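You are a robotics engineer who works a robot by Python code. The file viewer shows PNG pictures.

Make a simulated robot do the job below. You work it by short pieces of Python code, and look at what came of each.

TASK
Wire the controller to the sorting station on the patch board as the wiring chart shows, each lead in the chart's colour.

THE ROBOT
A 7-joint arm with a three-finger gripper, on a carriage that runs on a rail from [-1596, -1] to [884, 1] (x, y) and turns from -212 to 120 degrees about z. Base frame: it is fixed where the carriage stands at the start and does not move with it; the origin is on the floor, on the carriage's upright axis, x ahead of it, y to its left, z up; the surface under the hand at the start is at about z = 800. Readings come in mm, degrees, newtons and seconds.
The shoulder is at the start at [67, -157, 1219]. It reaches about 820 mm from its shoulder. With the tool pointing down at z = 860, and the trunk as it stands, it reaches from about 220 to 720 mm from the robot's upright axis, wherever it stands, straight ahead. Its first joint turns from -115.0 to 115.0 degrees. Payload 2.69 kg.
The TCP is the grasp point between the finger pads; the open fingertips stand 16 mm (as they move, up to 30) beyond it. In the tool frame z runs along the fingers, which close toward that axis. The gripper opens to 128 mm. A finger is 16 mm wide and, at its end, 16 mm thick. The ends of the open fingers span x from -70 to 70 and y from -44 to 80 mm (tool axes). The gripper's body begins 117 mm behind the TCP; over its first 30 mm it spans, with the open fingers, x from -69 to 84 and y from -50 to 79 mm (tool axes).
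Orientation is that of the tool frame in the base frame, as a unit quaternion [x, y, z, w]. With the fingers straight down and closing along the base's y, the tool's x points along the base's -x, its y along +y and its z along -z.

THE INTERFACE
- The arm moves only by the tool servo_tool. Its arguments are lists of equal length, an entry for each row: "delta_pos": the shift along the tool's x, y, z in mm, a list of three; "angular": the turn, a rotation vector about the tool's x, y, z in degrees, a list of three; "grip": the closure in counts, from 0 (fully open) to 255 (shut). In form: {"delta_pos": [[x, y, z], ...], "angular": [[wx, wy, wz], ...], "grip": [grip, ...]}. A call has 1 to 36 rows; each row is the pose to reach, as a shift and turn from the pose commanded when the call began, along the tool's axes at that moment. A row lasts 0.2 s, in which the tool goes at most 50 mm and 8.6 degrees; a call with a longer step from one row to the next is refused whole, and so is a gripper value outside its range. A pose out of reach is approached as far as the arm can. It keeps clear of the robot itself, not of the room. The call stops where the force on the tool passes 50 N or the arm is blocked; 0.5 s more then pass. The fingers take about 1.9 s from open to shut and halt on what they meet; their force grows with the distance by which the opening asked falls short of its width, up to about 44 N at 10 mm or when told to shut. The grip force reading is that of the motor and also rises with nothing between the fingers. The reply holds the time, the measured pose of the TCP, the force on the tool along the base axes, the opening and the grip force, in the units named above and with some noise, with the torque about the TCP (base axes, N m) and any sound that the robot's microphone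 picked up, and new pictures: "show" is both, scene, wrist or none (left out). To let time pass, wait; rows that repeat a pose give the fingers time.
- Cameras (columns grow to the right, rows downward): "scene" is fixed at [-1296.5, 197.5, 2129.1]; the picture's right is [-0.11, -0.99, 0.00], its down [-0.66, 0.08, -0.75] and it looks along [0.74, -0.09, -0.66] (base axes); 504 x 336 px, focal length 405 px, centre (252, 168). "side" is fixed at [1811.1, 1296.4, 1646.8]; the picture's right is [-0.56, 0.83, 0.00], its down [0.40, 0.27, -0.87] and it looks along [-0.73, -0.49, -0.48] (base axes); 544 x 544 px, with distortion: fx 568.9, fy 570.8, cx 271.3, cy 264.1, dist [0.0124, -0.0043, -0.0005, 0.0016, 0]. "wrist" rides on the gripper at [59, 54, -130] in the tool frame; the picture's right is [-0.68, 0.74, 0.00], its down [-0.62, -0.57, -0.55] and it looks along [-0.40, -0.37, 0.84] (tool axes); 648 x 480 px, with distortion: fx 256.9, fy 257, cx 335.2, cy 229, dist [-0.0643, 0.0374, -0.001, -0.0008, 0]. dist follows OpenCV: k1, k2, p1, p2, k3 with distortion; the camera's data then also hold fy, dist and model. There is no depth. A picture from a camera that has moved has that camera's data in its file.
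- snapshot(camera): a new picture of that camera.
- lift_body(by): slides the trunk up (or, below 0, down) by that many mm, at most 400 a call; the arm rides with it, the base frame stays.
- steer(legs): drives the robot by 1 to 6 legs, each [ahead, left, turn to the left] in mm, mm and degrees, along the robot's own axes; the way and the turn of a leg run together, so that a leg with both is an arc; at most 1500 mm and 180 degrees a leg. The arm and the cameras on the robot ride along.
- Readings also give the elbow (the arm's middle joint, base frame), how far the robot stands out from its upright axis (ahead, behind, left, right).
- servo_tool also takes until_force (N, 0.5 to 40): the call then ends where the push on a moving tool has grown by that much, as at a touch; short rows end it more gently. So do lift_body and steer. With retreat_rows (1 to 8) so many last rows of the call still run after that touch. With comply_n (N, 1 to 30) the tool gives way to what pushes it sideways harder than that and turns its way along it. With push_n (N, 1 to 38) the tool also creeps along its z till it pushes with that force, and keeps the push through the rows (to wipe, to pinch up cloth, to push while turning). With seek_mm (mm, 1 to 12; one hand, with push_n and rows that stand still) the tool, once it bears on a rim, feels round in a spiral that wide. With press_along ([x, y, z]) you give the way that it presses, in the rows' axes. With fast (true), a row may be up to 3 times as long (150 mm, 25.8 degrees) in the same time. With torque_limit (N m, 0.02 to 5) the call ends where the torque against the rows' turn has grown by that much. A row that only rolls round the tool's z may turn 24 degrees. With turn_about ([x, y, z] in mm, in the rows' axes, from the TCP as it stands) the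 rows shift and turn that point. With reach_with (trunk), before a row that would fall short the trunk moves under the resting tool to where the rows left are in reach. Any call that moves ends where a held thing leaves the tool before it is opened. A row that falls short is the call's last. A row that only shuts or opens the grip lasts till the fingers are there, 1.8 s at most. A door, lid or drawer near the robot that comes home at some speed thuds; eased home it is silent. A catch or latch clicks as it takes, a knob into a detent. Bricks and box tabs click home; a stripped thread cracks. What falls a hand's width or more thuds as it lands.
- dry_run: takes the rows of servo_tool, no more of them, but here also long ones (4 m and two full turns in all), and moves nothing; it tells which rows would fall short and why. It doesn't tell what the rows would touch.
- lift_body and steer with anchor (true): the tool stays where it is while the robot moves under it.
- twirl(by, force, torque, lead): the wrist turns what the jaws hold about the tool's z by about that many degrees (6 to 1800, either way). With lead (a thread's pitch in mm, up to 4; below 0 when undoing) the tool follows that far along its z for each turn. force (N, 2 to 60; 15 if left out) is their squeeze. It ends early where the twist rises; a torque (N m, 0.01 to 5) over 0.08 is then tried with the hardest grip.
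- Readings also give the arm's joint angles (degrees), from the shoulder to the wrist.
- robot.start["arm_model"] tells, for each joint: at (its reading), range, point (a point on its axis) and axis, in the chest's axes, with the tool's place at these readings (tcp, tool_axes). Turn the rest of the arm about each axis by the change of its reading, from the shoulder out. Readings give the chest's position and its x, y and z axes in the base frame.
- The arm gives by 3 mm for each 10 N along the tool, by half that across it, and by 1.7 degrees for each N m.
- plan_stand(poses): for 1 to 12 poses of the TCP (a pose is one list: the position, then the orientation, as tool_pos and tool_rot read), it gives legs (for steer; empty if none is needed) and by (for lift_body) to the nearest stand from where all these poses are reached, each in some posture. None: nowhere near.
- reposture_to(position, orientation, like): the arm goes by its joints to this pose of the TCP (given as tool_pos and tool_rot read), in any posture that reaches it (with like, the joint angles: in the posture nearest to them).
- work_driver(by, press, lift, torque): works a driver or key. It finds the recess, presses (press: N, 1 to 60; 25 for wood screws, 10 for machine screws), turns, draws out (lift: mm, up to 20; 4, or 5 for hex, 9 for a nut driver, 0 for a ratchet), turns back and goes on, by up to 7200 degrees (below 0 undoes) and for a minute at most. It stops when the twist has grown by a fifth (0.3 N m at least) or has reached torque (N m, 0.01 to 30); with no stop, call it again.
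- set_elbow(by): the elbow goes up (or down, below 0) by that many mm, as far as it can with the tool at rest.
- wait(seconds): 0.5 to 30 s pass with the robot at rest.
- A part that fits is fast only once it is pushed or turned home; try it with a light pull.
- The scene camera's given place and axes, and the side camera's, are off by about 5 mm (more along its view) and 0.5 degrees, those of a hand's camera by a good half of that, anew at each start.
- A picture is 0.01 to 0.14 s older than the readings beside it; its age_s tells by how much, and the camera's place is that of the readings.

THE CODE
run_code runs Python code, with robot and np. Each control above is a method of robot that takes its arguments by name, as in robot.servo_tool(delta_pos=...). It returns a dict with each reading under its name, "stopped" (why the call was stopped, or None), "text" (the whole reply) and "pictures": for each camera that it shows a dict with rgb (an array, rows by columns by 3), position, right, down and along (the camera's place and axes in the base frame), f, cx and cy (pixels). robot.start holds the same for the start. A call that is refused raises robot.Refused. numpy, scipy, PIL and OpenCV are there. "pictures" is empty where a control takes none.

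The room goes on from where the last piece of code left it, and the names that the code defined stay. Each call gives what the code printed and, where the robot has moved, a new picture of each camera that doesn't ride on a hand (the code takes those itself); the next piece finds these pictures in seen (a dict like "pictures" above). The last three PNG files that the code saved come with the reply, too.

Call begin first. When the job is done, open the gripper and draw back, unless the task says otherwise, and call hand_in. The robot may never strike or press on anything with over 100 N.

Request:
begin()

```text
The code runs in /workdir/runs/start0.
clock: 0.0
tool_pos: [80.7, -494.5, 1081.9]
tool_rot: [0.0, 1.0, 0.0, 0.0]
wrist_force: [-0.6, 0.0, -1.1]
ft_torque: [-0.02, 0.04, -0.01]
grip_width: 128.0
grip_force: 0.0
joint angles: [87.5, 0.1, 22.2, 109.6, -15.0, 56.3, -102.6]
elbow: [73.7, -297.4, 1492.4]
trunk travel left (down, up): [-856.0, 134.0]
robot x, y, heading: [-2.1, 1.6, -0.0]
stands out: [1094.0, 1806.0, 219.0, 546.0]
chest position: [0.2, -1.1, 1238.4]
chest axes: [[1.0, 0.0, 0.0], [0.0, 1.0, 0.0], [0.0, 0.0, 1.0]]
at 0 s; pictures: scene, side
```

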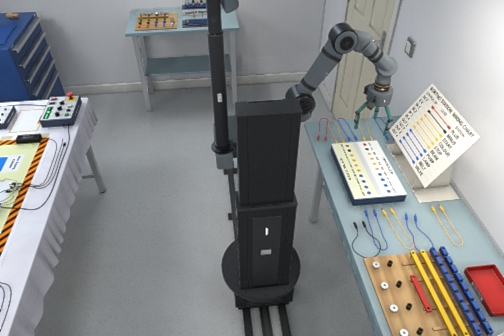

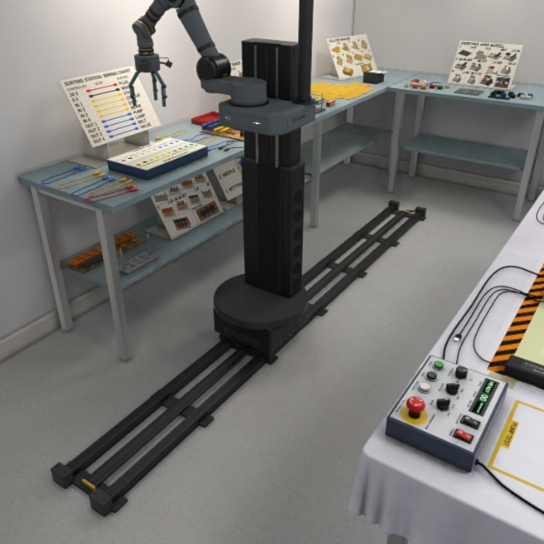

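```python
from PIL import Image
import cv2, json
print({k:(v if k not in('pictures',) else None) for k,v in robot.start.items()})
r=robot.snapshot(camera='wrist')
print(r.keys())
p=r['pictures']['wrist']
print({k:v for k,v in p.items() if k!='rgb'})
def save(img,name,scale=1,crop=None):
    im=Image.fromarray(np.asarray(img).astype(np.uint8))
    if crop: im=im.crop(crop)
    if scale!=1: im=im.resize((int(im.width*scale),int(im.height*scale)),Image.BICUBIC)
    im.save(name)
save(p['rgb'],'w.png',2)
save(robot.start['pictures']['scene']['rgb'],'s.png',4,(290,60,504,336))
save(robot.start['pictures']['side']['rgb'],'d.png',5,(10,50,260,230))
```

```text
{'stopped': None, 'text': 'clock: 0.0\ntool_pos: [80.7, -494.5, 1081.9]\ntool_rot: [0.0, 1.0, 0.0, 0.0]\nwrist_force: [-0.6, 0.0, -1.1]\nft_torque: [-0.02, 0.04, -0.01]\ngrip_width: 128.0\ngrip_force: 0.0\njoint angles: [87.5, 0.1, 22.2, 109.6, -15.0, 56.3, -102.6]\nelbow: [73.7, -297.4, 1492.4]\ntrunk travel left (down, up): [-856.0, 134.0]\nrobot x, y, heading: [-2.1, 1.6, -0.0]\nstands out: [1094.0, 1806.0, 219.0, 546.0]\nchest position: [0.2, -1.1, 1238.4]\nchest axes: [[1.0, 0.0, 0.0], [0.0, 1.0, 0.0], [0.0, 0.0, 1.0]]', 'clock': 0.0, 'tool_pos': [80.7, -494.5, 1081.9], 'tool_rot': [0.0, 1.0, 0.0, 0.0], 'wrist_force': [-0.6, 0.0, -1.1], 'ft_torque': [-0.02, 0.04, -0.01], 'grip_width': 128.0, 'grip_force': 0.0, 'joint angles': [87.5, 0.1, 22.2, 109.6, -15.0, 56.3, -102.6], 'elbow': [73.7, -297.4, 1492.4], 'trunk travel left (down, up)': [-856.0, 134.0], 'robot x, y, heading': [-2.1, 1.6, -0.0], 'stands out': [1094.0, 1806.0, 219.0, 546.0], 'chest position': [0.2, -1.1, 1238.4], 'chest axes': [[1.0, 0.0, 0.0], [0.0, 1.0, 0.0], [0.0, 0.0, 1.0]], 'pictures': None, 'arm_model': {'at': [87.53, 0.07, 22.2, 109.61, -14.97,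 56.26, -102.56], 'range': [[-112.0, 112.0], [-135.0, 135.0], [-18.0, 155.0], [2.0, 147.0], [-164.0, 164.0], [-164.0, 164.0], [-172.0, 172.0]], 'point': [[60.0, 0.0, -100.0], [66.8, -156.9, -20.0], [66.8, -156.9, 0.0], [72.7, -297.8, 252.6], [76.0, -376.7, 229.1], [80.9, -494.7, 123.4], [80.9, -494.7, 53.4]], 'axis': [[0.0, 0.0, -1.0], [0.0, 0.0, -1.0], [0.9991, 0.0419, 0.0], [0.9991, 0.0419, 0.0], [0.0312, -0.7447, -0.6667], [0.8452, -0.1884, -0.5002], [0.0, 0.0, -1.0]], 'slides': [False, False, False, False, False, False, False], 'tcp': [80.9, -494.7, -156.6], 'tool_axes': [[-1.0, 0.0001, 0.0], [0.0001, 1.0, 0.0], [0.0, 0.0, -1.0]]}}
dict_keys(['stopped', 'text', 'taken', 'pictures'])
{'position': array([  21.5, -439.5, 1213. ]), 'right': array([0.676, 0.737, 0.   ]), 'down': array([ 0.6156, -0.5647,  0.5497]), 'along': array([ 0.4052, -0.3715, -0.8353]), 'f': 256.9, 'cx': 335.2, 'cy': 229.0, 'fy': 257.0, 'dist': array([-0.0643,  0.0374, -0.001 , -0.0008,  0.    ]), 'model': 'radial', 'age_s': 0.049}
at 0 s; pictures: w.png, s.png, d.png
```

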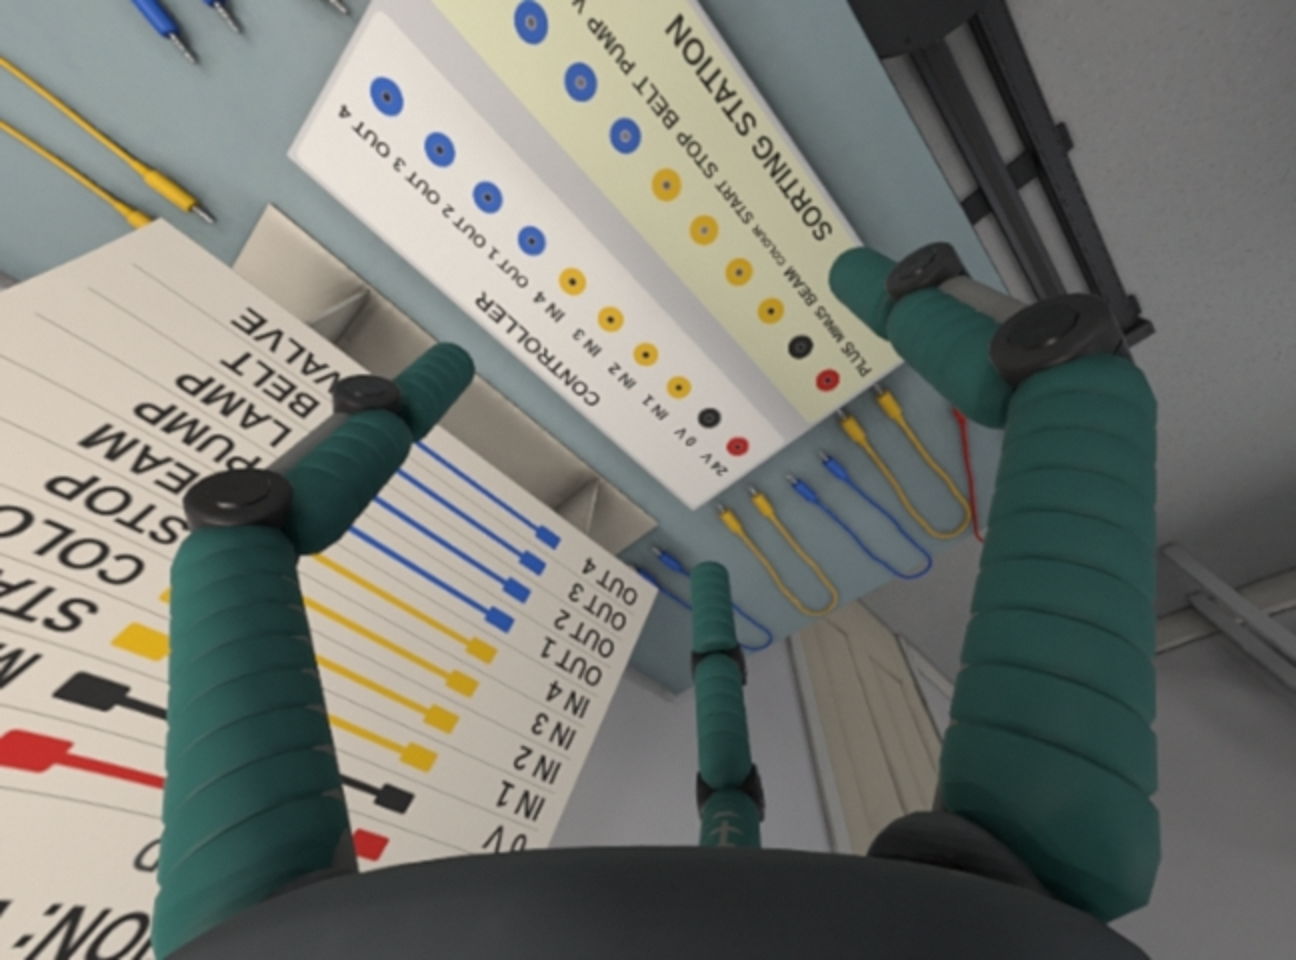

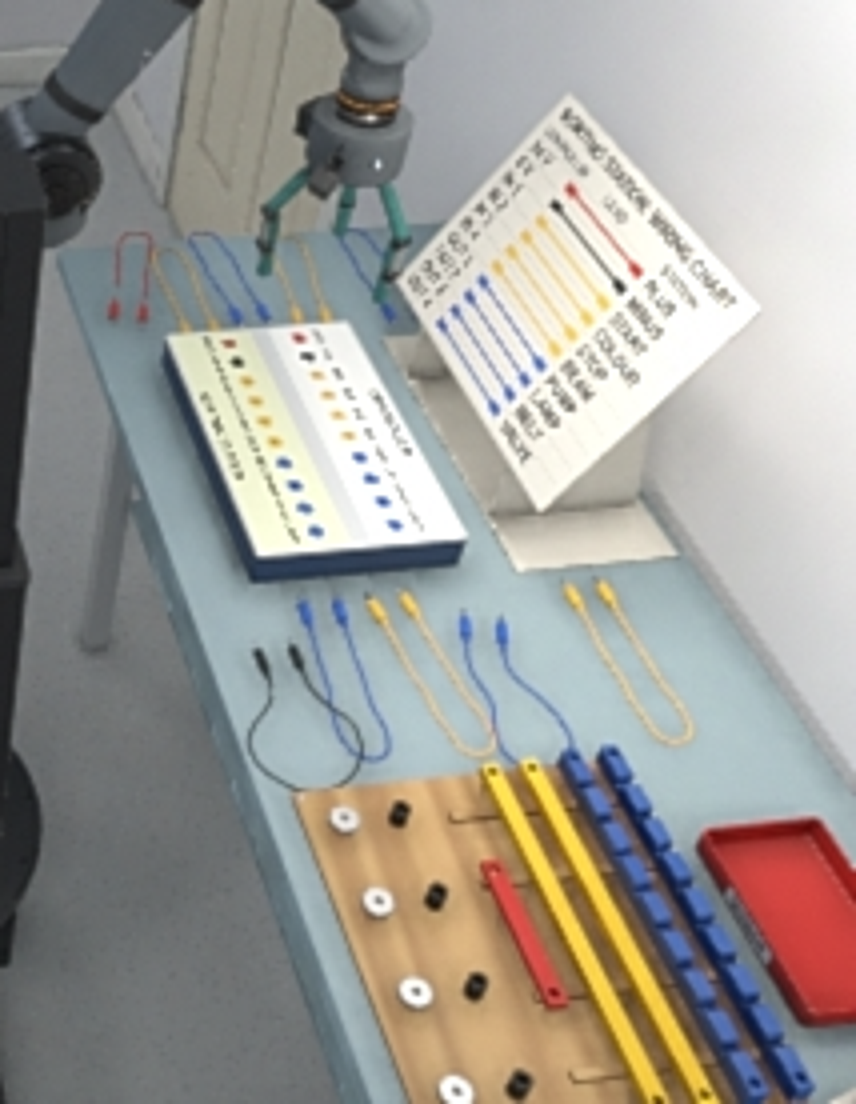

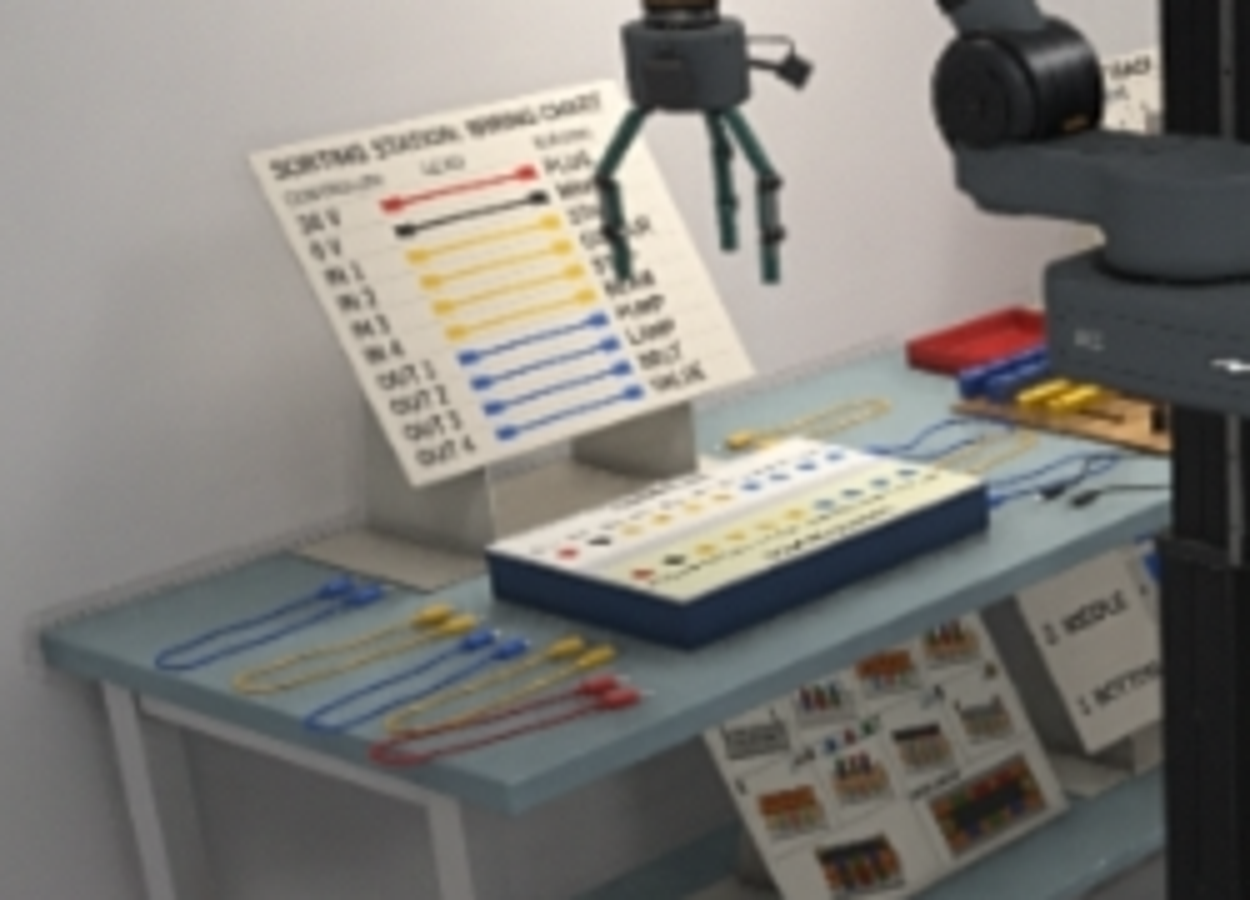

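```python
import time
from scipy.spatial.transform import Rotation as Rot, Slerp
from scipy.optimize import least_squares
np.set_printoptions(precision=2,suppress=True,linewidth=150)
S={'last':robot.start,'grip':0}
def upd(r):
    if 'tool_pos' in r: S['last']=r
    return r
def P(): return np.array(S['last']['tool_pos'],float)
def RR(): return Rot.from_quat(S['last']['tool_rot'])
def brief(r=None):
    r=r or S['last']
    print('t',r.get('clock'),'pos',r['tool_pos'],'q',r['tool_rot'],'F',r['wrist_force'],'w',r['grip_width'],'gf',r['grip_force'],'J',r['joint angles'],'stop',r['stopped'])
def rows_to(p,R,step=40,astep=7,p0=None,R0=None,nmin=1):
    p0=P() if p0 is None else p0; R0=RR() if R0 is None else R0
    d=R0.inv().apply(np.array(p,float)-p0); w=(R0.inv()*R).as_rotvec(degrees=True)
    n=max(nmin,int(np.ceil(np.linalg.norm(d)/step)),int(np.ceil(np.linalg.norm(w)/astep)))
    return [(d*(i+1)/n).tolist() for i in range(n)],[(w*(i+1)/n).tolist() for i in range(n)]
def move(p,R=None,grip=None,step=40,astep=7,**kw):
    R=RR() if R is None else R
    if grip is not None: S['grip']=int(grip)
    while True:
        D,W=rows_to(p,R,step,astep)
        more=len(D)>36
        D,W=D[:36],W[:36]
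        r=upd(robot.servo_tool(delta_pos=D,angular=W,grip=[S['grip']]*len(D),**kw))
        if r['stopped']: print('STOPPED',r['stopped']); return r
        if not more: return r
def dry(p,R):
    D,W=rows_to(p,R,100,20)
    r=robot.dry_run(delta_pos=D,angular=W,grip=[S['grip']]*len(D)); return r['text']
def snap(cam='wrist'):
    p=robot.snapshot(camera=cam)['pictures'][cam]
    p=dict(p); p['tp']=P(); p['tq']=np.array(S['last']['tool_rot'])
    return p
def KD(c):
    K=np.array([[c['f'],0,c['cx']],[0,c.get('fy',c['f']),c['cy']],[0,0,1.]]); D=np.array(c.get('dist',np.zeros(5)),float)
    return K,D
def camR(c):
    M=np.array([c['right'],c['down'],c['along']],float)
    u,s,vt=np.linalg.svd(M); return u@vt
def proj(c,X):
    K,D=KD(c); X=np.atleast_2d(np.array(X,float))
    Xc=(X-np.array(c['position']))@camR(c).T
    return cv2.projectPoints(Xc,np.zeros(3),np.zeros(3),K,D)[0].reshape(-1,2)
def ray(c,uv):
    K,D=KD(c); uv=np.array(uv,float).reshape(-1,1,2)
    n=cv2.undistortPointsIter(uv,K,D,None,None,(3,50,1e-9)).reshape(-1,2)
    d=np.c_[n,np.ones(len(n))]@camR(c); return d/np.linalg.norm(d,axis=1)[:,None]
def onz(c,uv,z):
    d=ray(c,uv); o=np.array(c['position'],float); return o+d*((z-o[2])/d[:,2])[:,None]
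def tri(obs):
    A=np.zeros((3,3));b=np.zeros(3)
    for c,uv in obs:
        d=ray(c,uv)[0]; M=np.eye(3)-np.outer(d,d); A+=M; b+=M@np.array(c['position'])
    return np.linalg.solve(A,b)
def ortho(c,x0,x1,y0,y1,z,s=2.0):
    # top view as seen from the robot looking to -y: picture right = -x, picture down = +y
    xs=np.arange(x1,x0,-1/s); ys=np.arange(y0,y1,1/s)
    X,Y=np.meshgrid(xs,ys); pts=np.c_[X.ravel(),Y.ravel(),np.full(X.size,z)]
    K,D=KD(c); Xc=(pts-np.array(c['position']))@camR(c).T
    x=Xc[:,0]/Xc[:,2]; y=Xc[:,1]/Xc[:,2]; r2=x*x+y*y
    k=1+D[0]*r2+D[1]*r2*r2+D[4]*r2**3
    u=K[0,0]*(x*k+2*D[2]*x*y+D[3]*(r2+2*x*x))+K[0,2]; v=K[1,1]*(y*k+D[2]*(r2+2*y*y)+2*D[3]*x*y)+K[1,2]
    u[Xc[:,2]<=0]=-1
    return cv2.remap(np.ascontiguousarray(c['rgb']),u.reshape(X.shape).astype(np.float32),v.reshape(X.shape).astype(np.float32),cv2.INTER_CUBIC)
DOWN=Rot.from_quat([0,1,0,0])
def Rz(a): return Rot.from_euler('z',a,degrees=True)
def Rx(a): return Rot.from_euler('x',a,degrees=True)
def Ry(a): return Rot.from_euler('y',a,degrees=True)
V={}
V['0']=snap()
print(onz(V['0'],[[386/2,97/2],[737/2,447/2],[827/2,380/2],[290/2,153/2],[695/2,510/2]],845))
sc=robot.start['pictures']['scene']; sd=robot.start['pictures']['side']
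for a,b in [((570,95),(250,152)),((760,310),(615,78)),((540,512),(755,373)),((398,280),(415,486)),((165,337),(688,602)),((350,322),(487,550)),((467,538),(800,437)),((255,557),(987,480))]:
    print(tri([(sc,(290+a[0]/4,60+a[1]/4)),(sd,(10+b[0]/5,50+b[1]/5))]))
```

```text
[[-104.43 -554.04  845.  ]
 [ 229.9  -554.1   845.  ]
 [ 229.14 -463.11  845.  ]
 [-130.05 -624.37  845.  ]
 [ 257.46 -625.19  845.  ]]
[ 262.33 -820.49 1168.39]
[-152.68 -818.84 1168.43]
[-150.93 -671.89  910.8 ]
[ 267.43 -672.89  910.41]
[ 251.08 -373.79  860.13]
[ 250.72 -613.8   860.76]
[-136.75 -607.86  863.2 ]
[-133.12 -372.46  860.62]
at 0 s; pictures: none, as the robot has not moved
```

```python
r=move([0,-440,1050],DOWN); brief(); V['1']=snap()
r=move([-100,-440,1000],DOWN); brief(); V['2']=snap()
r=move([120,-440,1000],DOWN); brief(); V['3']=snap()
save(V['1']['rgb'],'a.png',2);save(V['2']['rgb'],'b.png',2);save(V['3']['rgb'],'c.png',2)
```

```text
t 1.2 pos [0.1, -440.7, 1052.2] q [0.0, 1.0, 0.0, 0.001] F [0.4, 0.6, 1.0] w 128.0 gf 0.0 J [95.4, 3.8, 18.0, 126.5, -10.4, 41.1, -110.0] stop None
t 2.8 pos [-100.3, -438.0, 998.4] q [0.0, 1.0, 0.0, 0.0] F [0.2, -0.3, -0.5] w 128.0 gf 0.0 J [98.1, 17.7, 30.5, 121.8, -8.2, 32.1, -124.0] stop None
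t 4.5 pos [122.6, -441.6, 999.2] q [0.001, 1.0, 0.0, -0.002] F [-0.8, 0.3, -0.1] w 128.0 gf 0.1 J [72.7, 14.3, 27.7, 128.3, -7.7, 27.9, -93.5] stop None
at 4 s; pictures: scene, side, a.png, b.png, c.png
```

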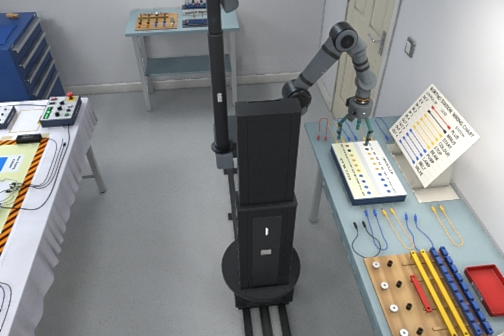

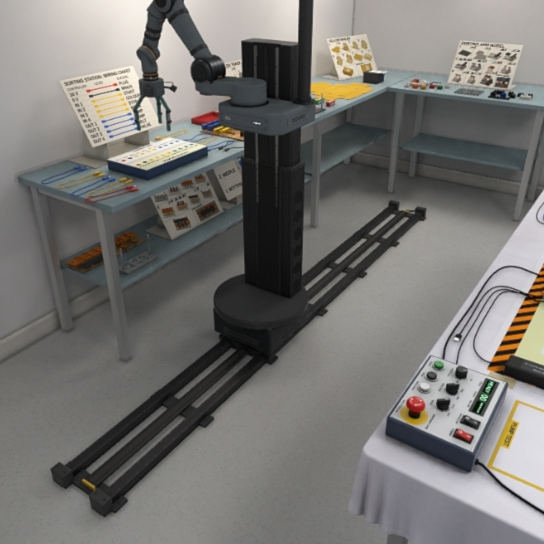

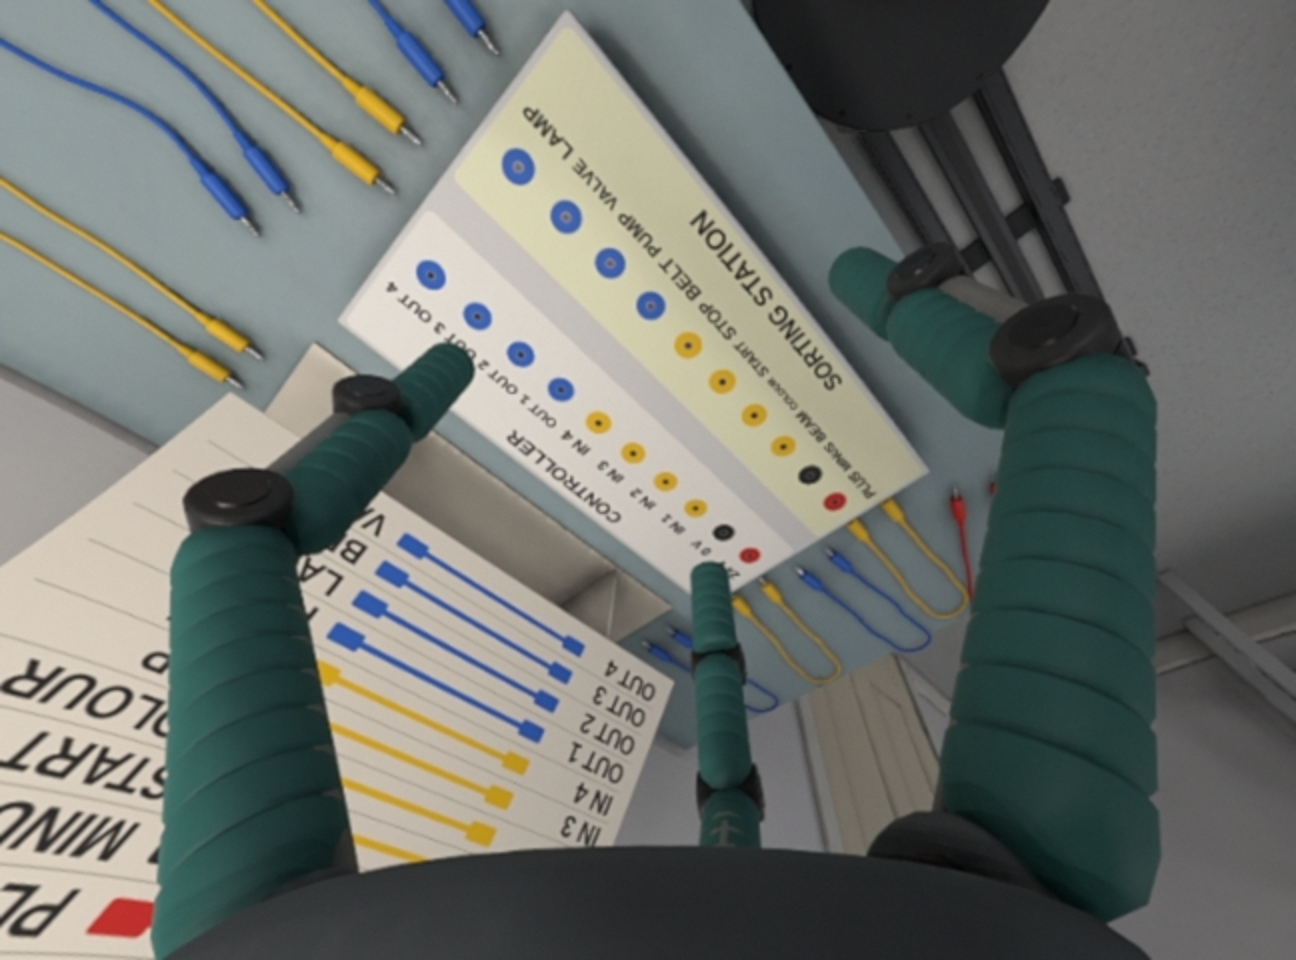

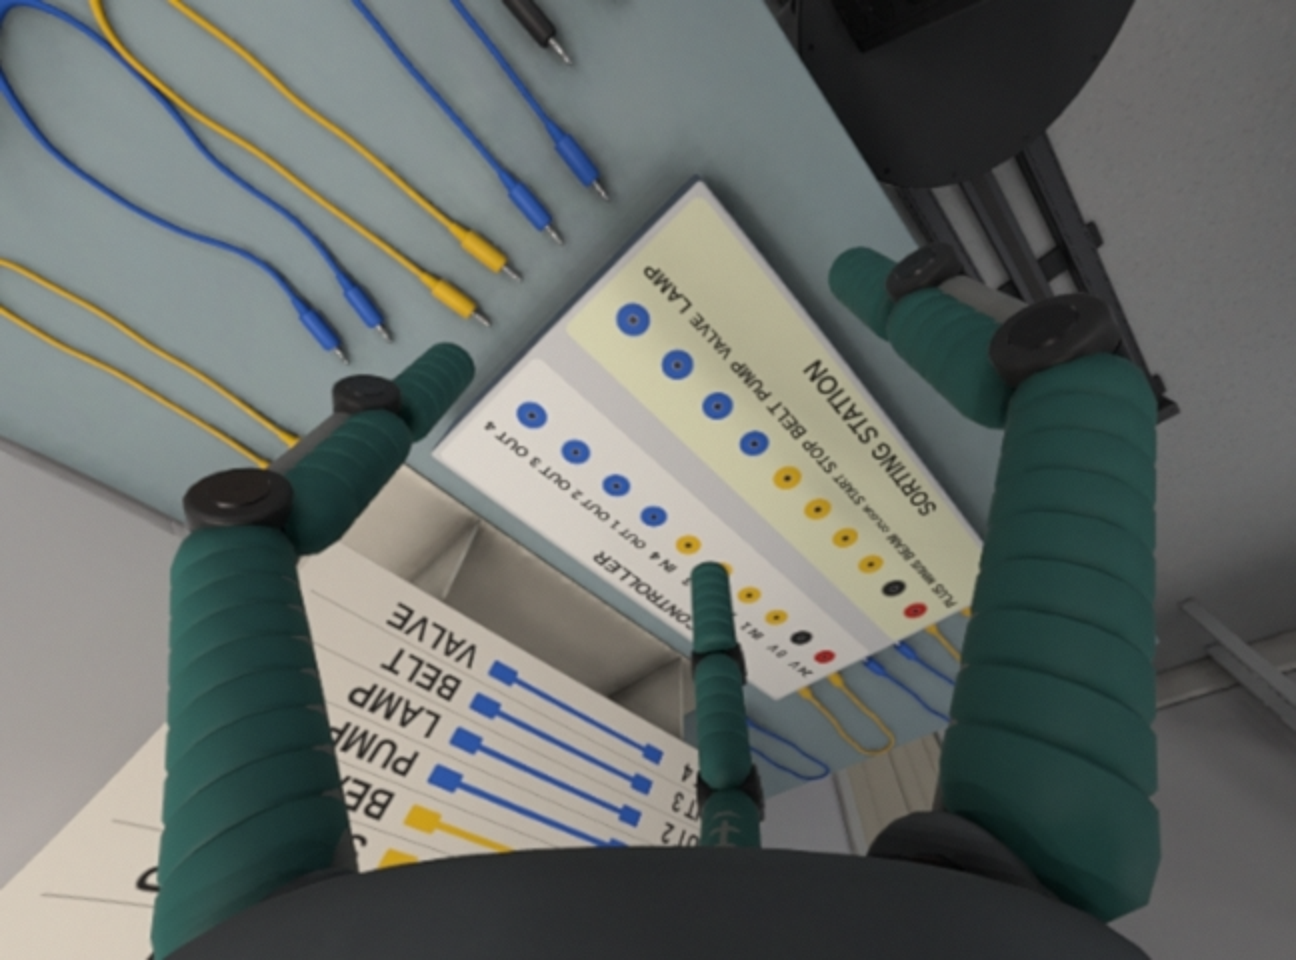

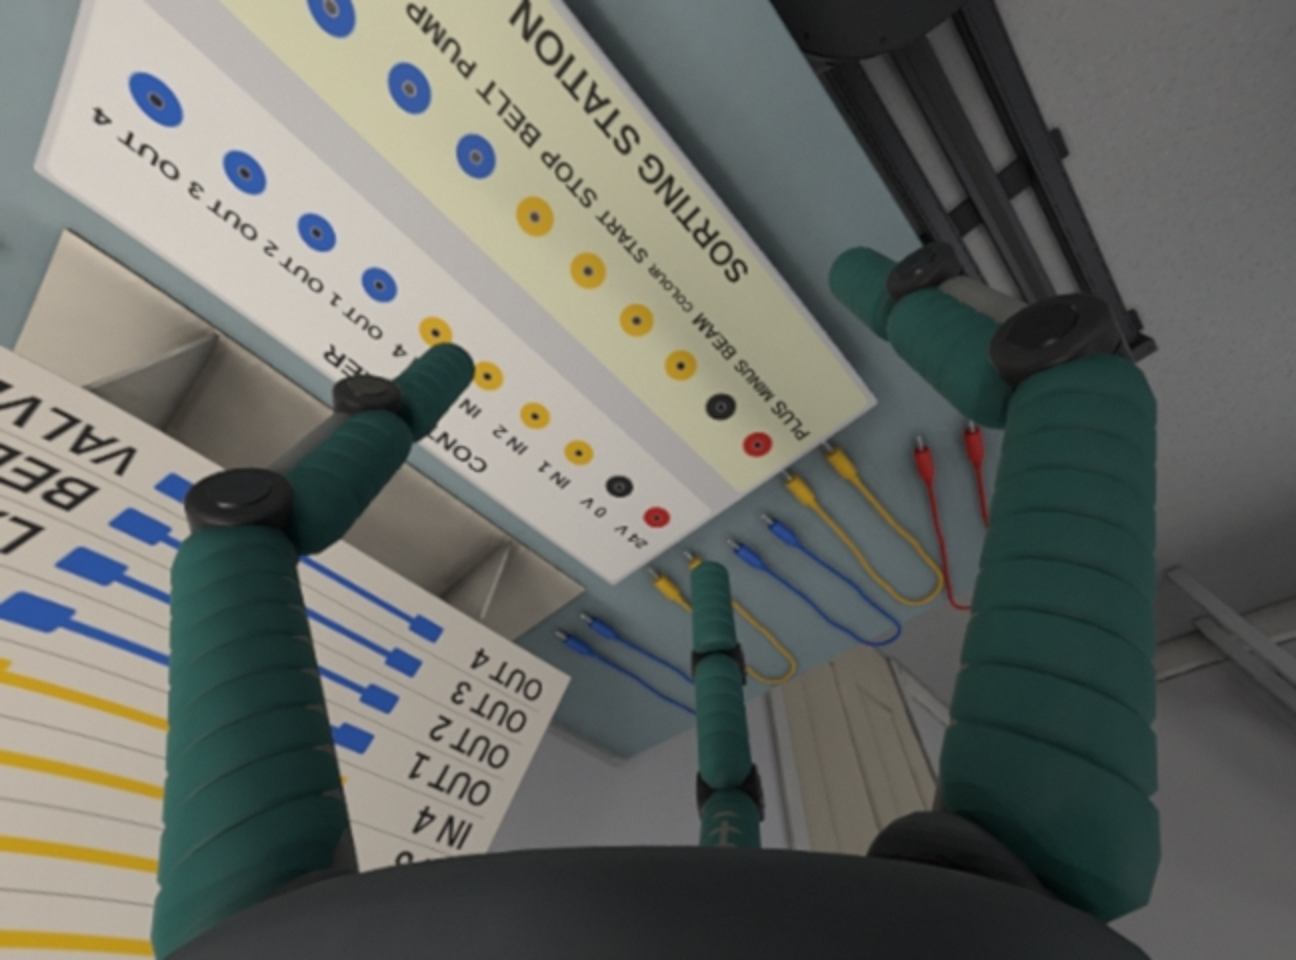

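```python
for k,(p,a) in {'4':([60,-480,980],-45),'5':([60,-480,980],-100),'6':([100,-470,1000],-160),'7':([0,-470,960],-200)}.items():
    r=move(p,Rz(a)*DOWN); brief(); upd(robot.wait(seconds=0.5)); V[k]=snap()
save(V['4']['rgb'],'a.png',2);save(V['5']['rgb'],'b.png',2);save(V['7']['rgb'],'c.png',2)
```

```text
t 7.0 pos [56.7, -480.2, 980.2] q [0.383, 0.924, 0.003, 0.001] F [-1.0, 0.6, -0.3] w 128.0 gf 0.0 J [74.0, 24.1, 35.6, 117.4, -7.6, 31.6, -61.6] stop None
t 9.6 pos [60.4, -478.4, 981.8] q [0.767, 0.642, -0.001, 0.0] F [0.0, 0.5, 0.2] w 128.0 gf 0.1 J [65.4, 35.5, 36.7, 114.7, -8.4, 33.1, -9.2] stop None
t 12.2 pos [100.2, -472.1, 999.1] q [0.985, 0.17, -0.001, 0.002] F [-1.0, 0.4, -0.2] w 128.0 gf 0.1 J [53.0, 45.8, 34.8, 112.3, -9.7, 38.0, 51.7] stop None
t 14.5 pos [2.3, -468.4, 958.8] q [0.985, -0.173, 0.0, -0.001] F [0.1, 0.1, -1.0] w 128.0 gf 0.1 J [57.3, 55.8, 43.2, 107.4, -8.9, 34.2, 78.3] stop None
at 15 s; pictures: scene, side, a.png, b.png, c.png
```

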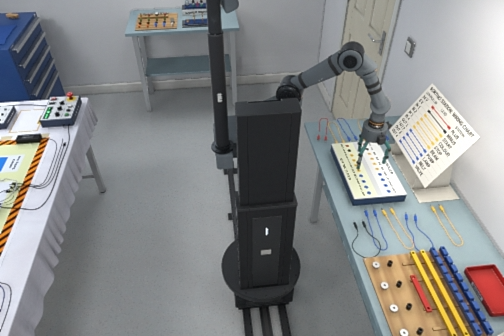

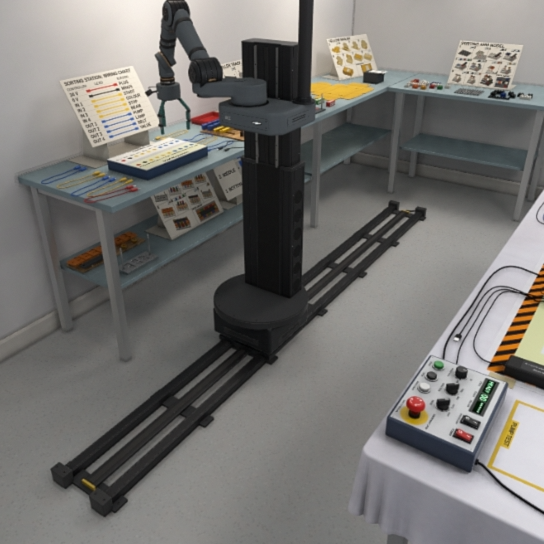

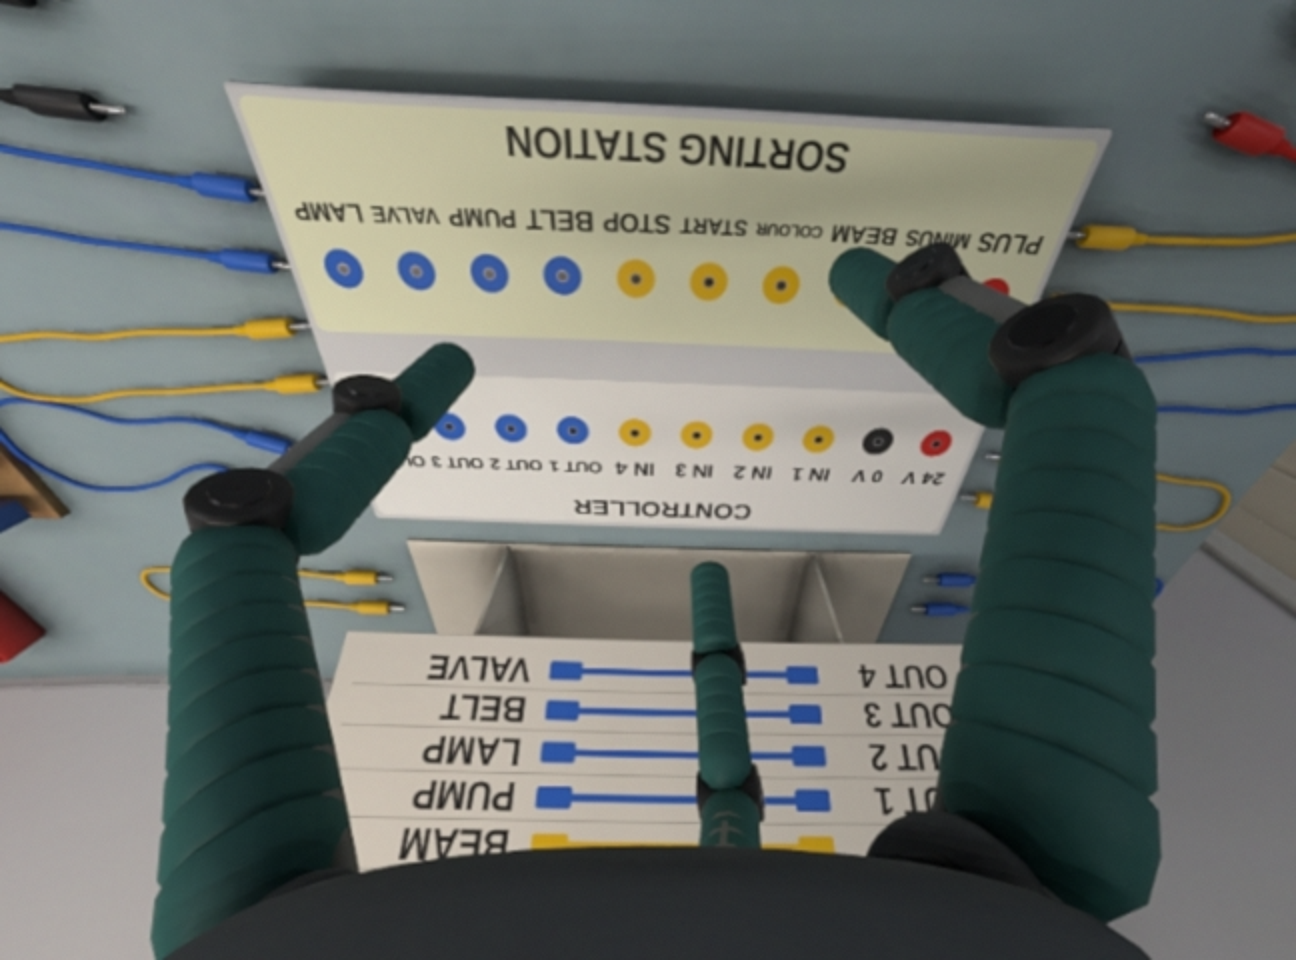

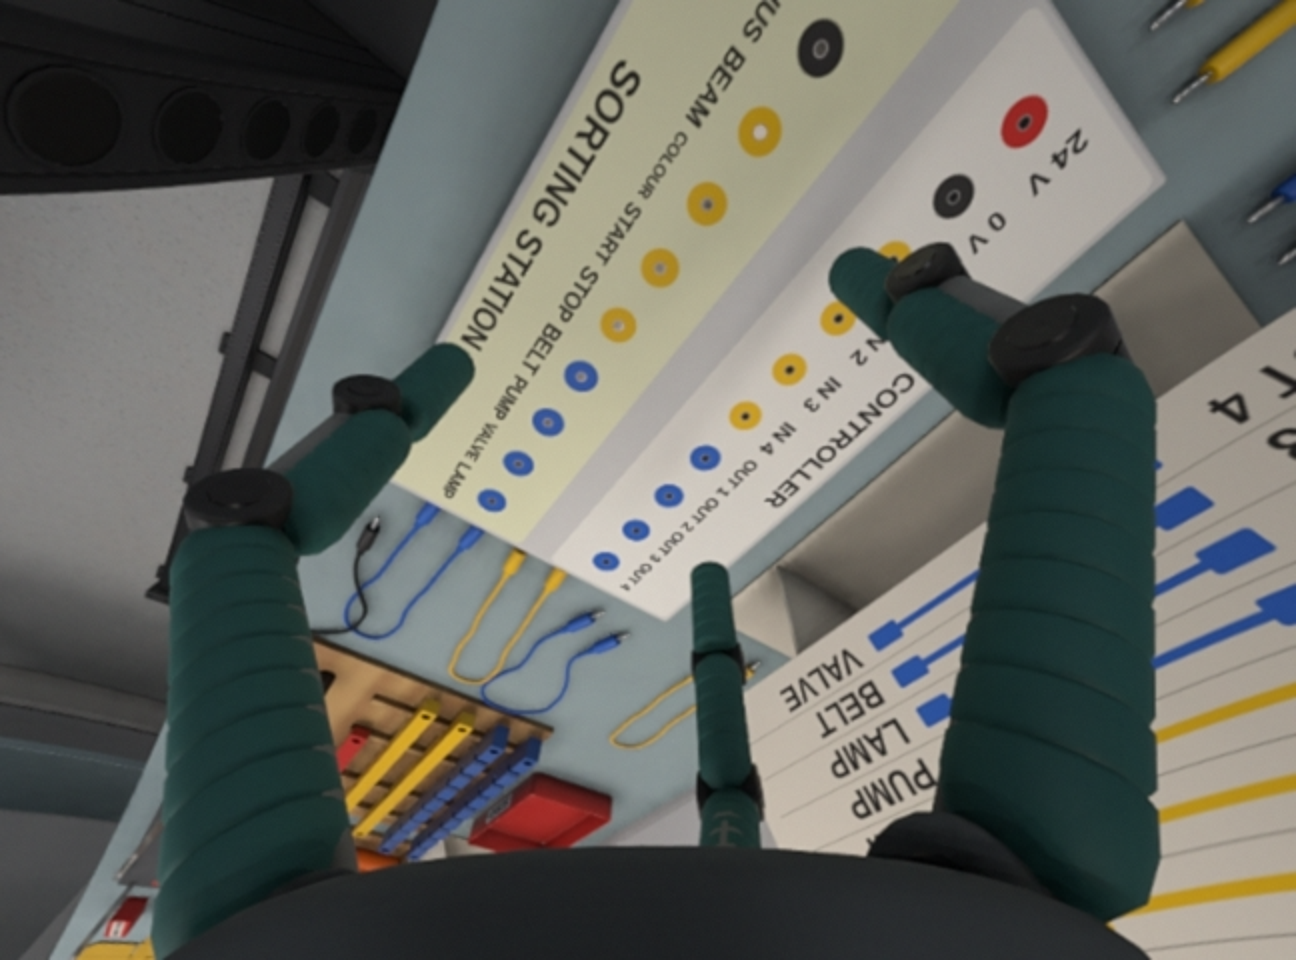

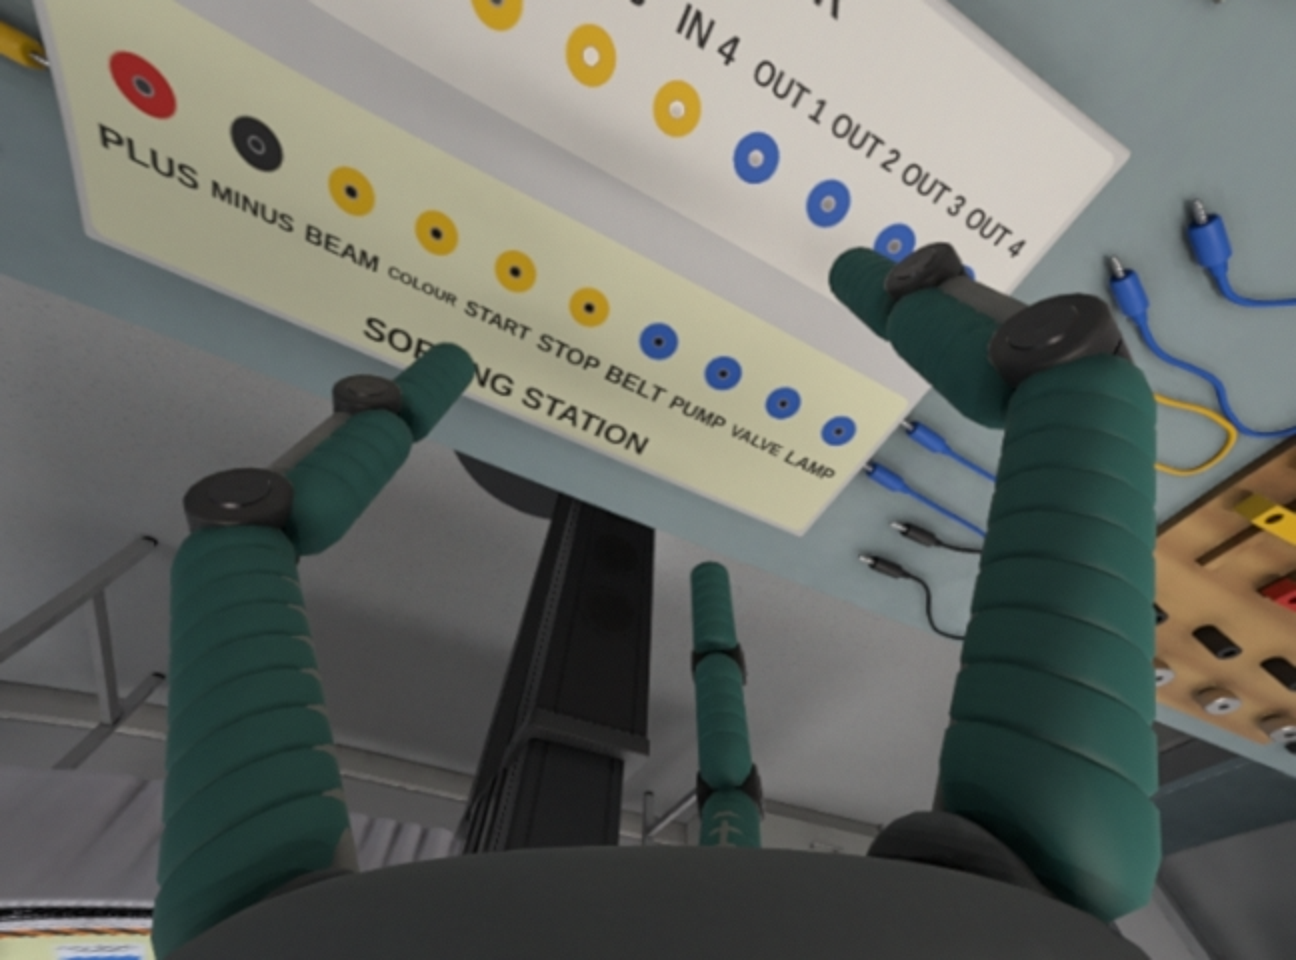

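```python
h=lambda u,v:(u/2,v/2)
c0=tri([(V['0'],h(737,447)),(V['4'],h(935,443)),(V['5'],h(1024,122)),(V['3'],h(657,517))])
c9=tri([(V['0'],h(386,97)),(V['1'],h(430,275)),(V['5'],h(606,561)),(V['3'],h(156,100))])
s0=tri([(V['0'],h(827,380)),(V['7'],h(143,86)),(V['3'],h(757,444))])
s9=tri([(V['1'],h(518,166)),(V['7'],h(838,431)),(V['4'],h(343,269)),(V['5'],h(491,500))])
print(c0,c9,s0,s9)
SK=np.array([c0+(c9-c0)*i/9 for i in range(10)]+[s0+(s9-s0)*i/9 for i in range(10)])
COL=['r','k']+['y']*4+['b']*4
def colmask(im,col):
    f=im.astype(float); r,g,b=f[...,0],f[...,1],f[...,2]
    if col=='r': return (r-g)/(r+g+20)
    if col=='b': return (b-r)/(b+r+20)
    if col=='y': return (r-b)/(r+b+20)
    if col=='k': return -f.mean(2)/255
def find_sock(c,X,col,s=4):
    uv=proj(c,X)[0]
    if not(12<uv[0]<636 and 12<uv[1]<468): return None
    H=17
    im=ortho(c,X[0]-H,X[0]+H,X[1]-H,X[1]+H,X[2],s)
    m=colmask(im,col); lo=np.percentile(m,25); hi=np.percentile(m,90)
    if hi-lo<0.15: return None
    b=(m>(lo+hi)/2).astype(np.uint8)
    cs,_=cv2.findContours(b,cv2.RETR_EXTERNAL,cv2.CHAIN_APPROX_NONE)
    if not cs: return None
    k=max(cs,key=cv2.contourArea)
    if len(k)<20: return None
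    (ex,ey),(a,bb),_=cv2.fitEllipse(k)
    d=np.linalg.norm(k[:,0]-[ex,ey],axis=1)
    if d.std()/s>0.35 or not 7<d.mean()/s<11.5: return None
    Xw=np.array([X[0]+H-ex/s,X[1]-H+ey/s,X[2]])
    return proj(c,Xw)[0],d.mean()/s
OBS=[]
for k,c in V.items():
    n=0
    for i in range(20):
        o=find_sock(c,SK[i],COL[i%10])
        if o is not None: OBS.append((k,i,o[0])); n+=1; rad=o[1]
    print(k,n,rad)
def corr(c,x):
    c=dict(c); M=camR(c)
    c['position']=np.array(c['position'])+M.T@x[:3]
    M2=Rot.from_rotvec(x[3:6],degrees=True).as_matrix()@M
    c['right'],c['down'],c['along']=M2
    return c
def grid(g):
    x0,y0,z,ang,pit,sep=g[:6]
    u=Rz(ang).apply([-1,0,0]); v=Rz(ang).apply([0,1,0])
    return np.array([np.array([x0,y0,z])+u*pit*i+v*sep*j for j in (0,1) for i in range(10)])
def res(x):
    G=grid(x[6:12]); out=[]
    cs={k:corr(V[k],x) for k in V}
    for k,i,uv in OBS: out.append(proj(cs[k],G[i])[0]-uv)
    return np.r_[np.concatenate(out),x[:3]/3*0.3,x[3:6]/0.3*0.3]
sol=least_squares(res,np.r_[np.zeros(6),c0,0,36,90],loss='soft_l1',f_scale=0.5)
print(sol.x, np.sqrt(np.mean(res(sol.x)**2)))
e=res(sol.x)[:-6].reshape(-1,2)
for k in V: print(k,np.mean([e[j] for j,o in enumerate(OBS) if o[0]==k],axis=0))
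```

```text
[ 221.98 -549.46  853.72] [-103.07 -549.86  852.37] [ 219.54 -459.88  856.87] [-102.44 -460.31  856.8 ]
0 18 8.779676947238382
1 20 8.720722161386135
2 19 8.678138776032712
3 17 8.718276914113337
4 15 8.631759092578571
5 17 8.575262099201328
6 18 8.441238235355804
7 14 8.653289207895014
[   0.59   12.5   -27.42    0.01    0.04    0.07  225.32 -549.33  874.98    0.08   37.08   90.23] 0.4907510931754767
0 [ 0.3  -0.44]
1 [-0.25  0.39]
2 [0.06 0.3 ]
3 [0.34 0.29]
4 [-0.8   0.17]
5 [-0.87 -0.45]
6 [ 0.35 -0.53]
7 [0.32 0.1 ]
at 15 s; pictures: none, as the robot has not moved
```

```python
for i in range(5):
    r=upd(robot.wait(seconds=0.5)); c=snap()
    print(r['tool_pos'],r['tool_rot'],c['position'],RR().inv().apply(c['position']-P()),RR().inv().apply(c['along']),r['joint angles'],r['chest position'],r['robot x, y, heading'])
print(robot.snapshot(camera='wrist')['text'])
print(r['text'])
```

```text
[2.0, -468.3, 958.9] [0.985, -0.173, -0.001, -0.001] [  38.  -539.6 1089.7] [  57.84   54.55 -131.02] [-0.4  -0.37  0.84] [57.2, 55.9, 43.2, 107.5, -9.0, 34.1, 78.4] [0.2, -1.1, 1238.4] [-2.1, 1.6, -0.0]
[2.0, -468.3, 958.8] [0.985, -0.173, -0.001, -0.001] [  37.9 -539.6 1089.7] [  57.74   54.59 -131.12] [-0.4  -0.37  0.84] [57.2, 55.9, 43.2, 107.5, -9.0, 34.1, 78.4] [0.2, -1.1, 1238.4] [-2.1, 1.6, -0.0]
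[2.0, -468.3, 958.8] [0.985, -0.173, -0.001, -0.001] [  37.9 -539.6 1089.7] [  57.74   54.59 -131.12] [-0.4  -0.37  0.84] [57.2, 55.9, 43.2, 107.5, -9.0, 34.1, 78.4] [0.2, -1.1, 1238.4] [-2.1, 1.6, -0.0]
[2.0, -468.3, 958.8] [0.985, -0.173, -0.001, -0.001] [  37.9 -539.6 1089.7] [  57.74   54.59 -131.12] [-0.4  -0.37  0.84] [57.2, 55.9, 43.2, 107.5, -9.0, 34.1, 78.4] [0.2, -1.1, 1238.4] [-2.1, 1.6, -0.0]
[2.0, -468.3, 958.8] [0.985, -0.173, -0.001, -0.001] [  37.9 -539.6 1089.7] [  57.74   54.59 -131.12] [-0.4  -0.37  0.84] [57.2, 55.9, 43.2, 107.5, -9.0, 34.1, 78.4] [0.2, -1.1, 1238.4] [-2.1, 1.6, -0.0]
taken
clock: 17.5
tool_pos: [2.0, -468.3, 958.8]
tool_rot: [0.985, -0.173, -0.001, -0.001]
wrist_force: [-0.3, 0.2, 0.6]
mean force: [-0.2, -0.27, 0.33]
ft_torque: [-0.02, 0.02, -0.02]
grip_width: 128.0
grip_force: 0.0
joint angles: [57.2, 55.9, 43.2, 107.5, -9.0, 34.1, 78.4]
elbow: [56.0, -334.9, 1421.5]
trunk travel left (down, up): [-856.0, 134.0]
robot x, y, heading: [-2.1, 1.6, -0.0]
stands out: [1094.0, 1806.0, 219.0, 565.0]
chest position: [0.2, -1.1, 1238.4]
chest axes: [[1.0, 0.0, 0.0], [0.0, 1.0, 0.0], [0.0, 0.0, 1.0]]
at 18 s; pictures: scene, side
```

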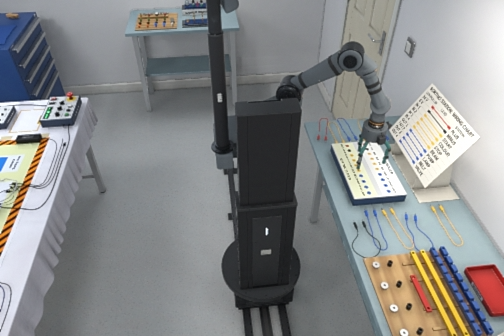

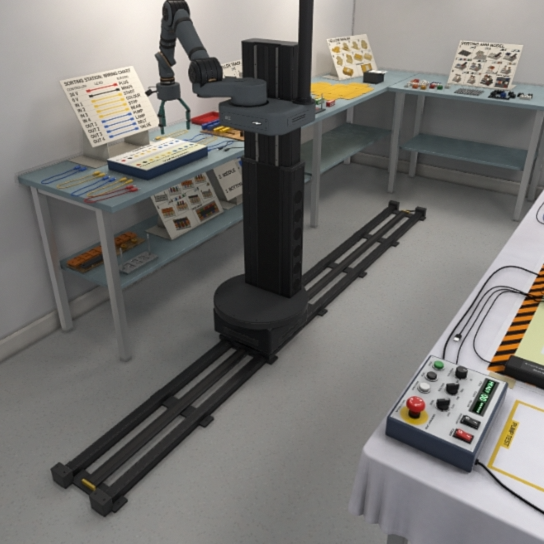

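```python
def settle(t=0.5): return upd(robot.wait(seconds=t))
for k,(p,R) in {'8':([0,-470,960],Rx(-25)*Rz(-130)*DOWN),'9':([0,-470,950],Ry(35)*Rz(-100)*DOWN),'10':([100,-470,950],Ry(-35)*Rz(-60)*DOWN),'11':([60,-480,950],Rx(-40)*Rz(-45)*DOWN),'12':([60,-480,950],Rx(15)*Rz(-45)*DOWN)}.items():
    print(dry(p,R)[:200])
    r=move(p,R); settle(); brief(); V[k]=snap()
for k,c in V.items():
    R=Rot.from_quat(c['tq']); print(k,R.inv().apply(c['position']-c['tp']),(Rot.from_matrix(camR(c))*R).as_rotvec(degrees=True))
save(V['9']['rgb'],'a.png',1.5);save(V['11']['rgb'],'b.png',1.5)
```

```text
every row is in reach
t 20.7 pos [-1.6, -470.4, 960.5] q [0.886, 0.41, -0.089, 0.197] F [-0.3, -0.6, 0.5] w 128.0 gf 0.1 J [3.8, 118.8, 51.9, 94.6, 42.9, 20.8, -41.8] stop None
every row is in reach
t 23.7 pos [1.4, -470.3, 949.0] q [0.73, 0.613, -0.229, -0.196] F [-0.1, -0.9, 0.2] w 128.0 gf 0.1 J [70.2, 11.2, 49.2, 117.6, 127.6, -45.5, -89.5] stop None
would fall short: row 3, 4 (row 3: joint 5 at its end (1 is at the shoulder); short by 26.0 mm and 21.0 degrees; another posture of the arm reaches the last pose; with reach_with the robot looks for a
t 26.2 pos [47.7, -470.4, 949.1] q [0.643, 0.763, -0.053, 0.026] F [-0.5, 0.0, -0.4] w 128.0 gf 0.1 J [102.2, -18.1, 37.2, 130.5, 161.2, -7.5, -161.5] stop None
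would fall short: row 3 (row 3: joint 2, 7 at its end (1 is at the shoulder); short by 2.0 mm and 6.0 degrees; another posture of the arm reaches the last pose; with reach_with the robot looks for a p
t 29.2 pos [58.3, -478.5, 952.1] q [0.4, 0.865, -0.279, 0.119] F [0.7, -0.1, -0.7] w 128.0 gf 0.0 J [-24.4, 134.3, 57.0, 93.3, 109.7, 13.0, -173.6] stop None
would fall short: row 2 (row 2: the arm can't take that pose from this posture; short by 1.0 mm and 8.0 degrees; another posture of the arm reaches the last pose; with reach_with the robot looks for a
t 31.7 pos [59.0, -480.1, 950.6] q [0.402, 0.911, -0.082, 0.035] F [0.2, 0.0, -0.4] w 128.0 gf 0.1 J [80.8, 14.5, 36.9, 132.7, 67.2, 1.1, -115.4] stop None
0 [  59.2   55.  -131.1] [  16.86   38.33 -127.96]
1 [  59.34   56.4  -130.02] [  16.76   38.17 -128.06]
2 [  59.6   54.3 -131.6] [  16.73   38.24 -128.02]
3 [  60.63   55.78 -129.86] [  16.75   38.12 -128.05]
4 [  58.93   57.3  -130.93] [  16.68   38.23 -128.21]
5 [  58.56   55.05 -130.15] [  16.76   38.26 -128.07]
6 [  59.81   51.78 -130.51] [  16.41   38.19 -127.93]
7 [  57.84   54.55 -131.12] [  16.83   38.31 -128.  ]
8 [  60.68   54.46 -130.43] [  16.77   38.27 -128.03]
9 [  61.06   53.98 -131.46] [  16.84   38.32 -128.01]
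10 [  61.91   55.46 -132.14] [  16.7    38.12 -128.03]
11 [  59.05   56.1  -129.73] [  16.83   38.58 -128.11]
12 [  58.     55.13 -129.88] [  16.78   37.93 -128.03]
at 32 s; pictures: scene, side, a.png, b.png
```

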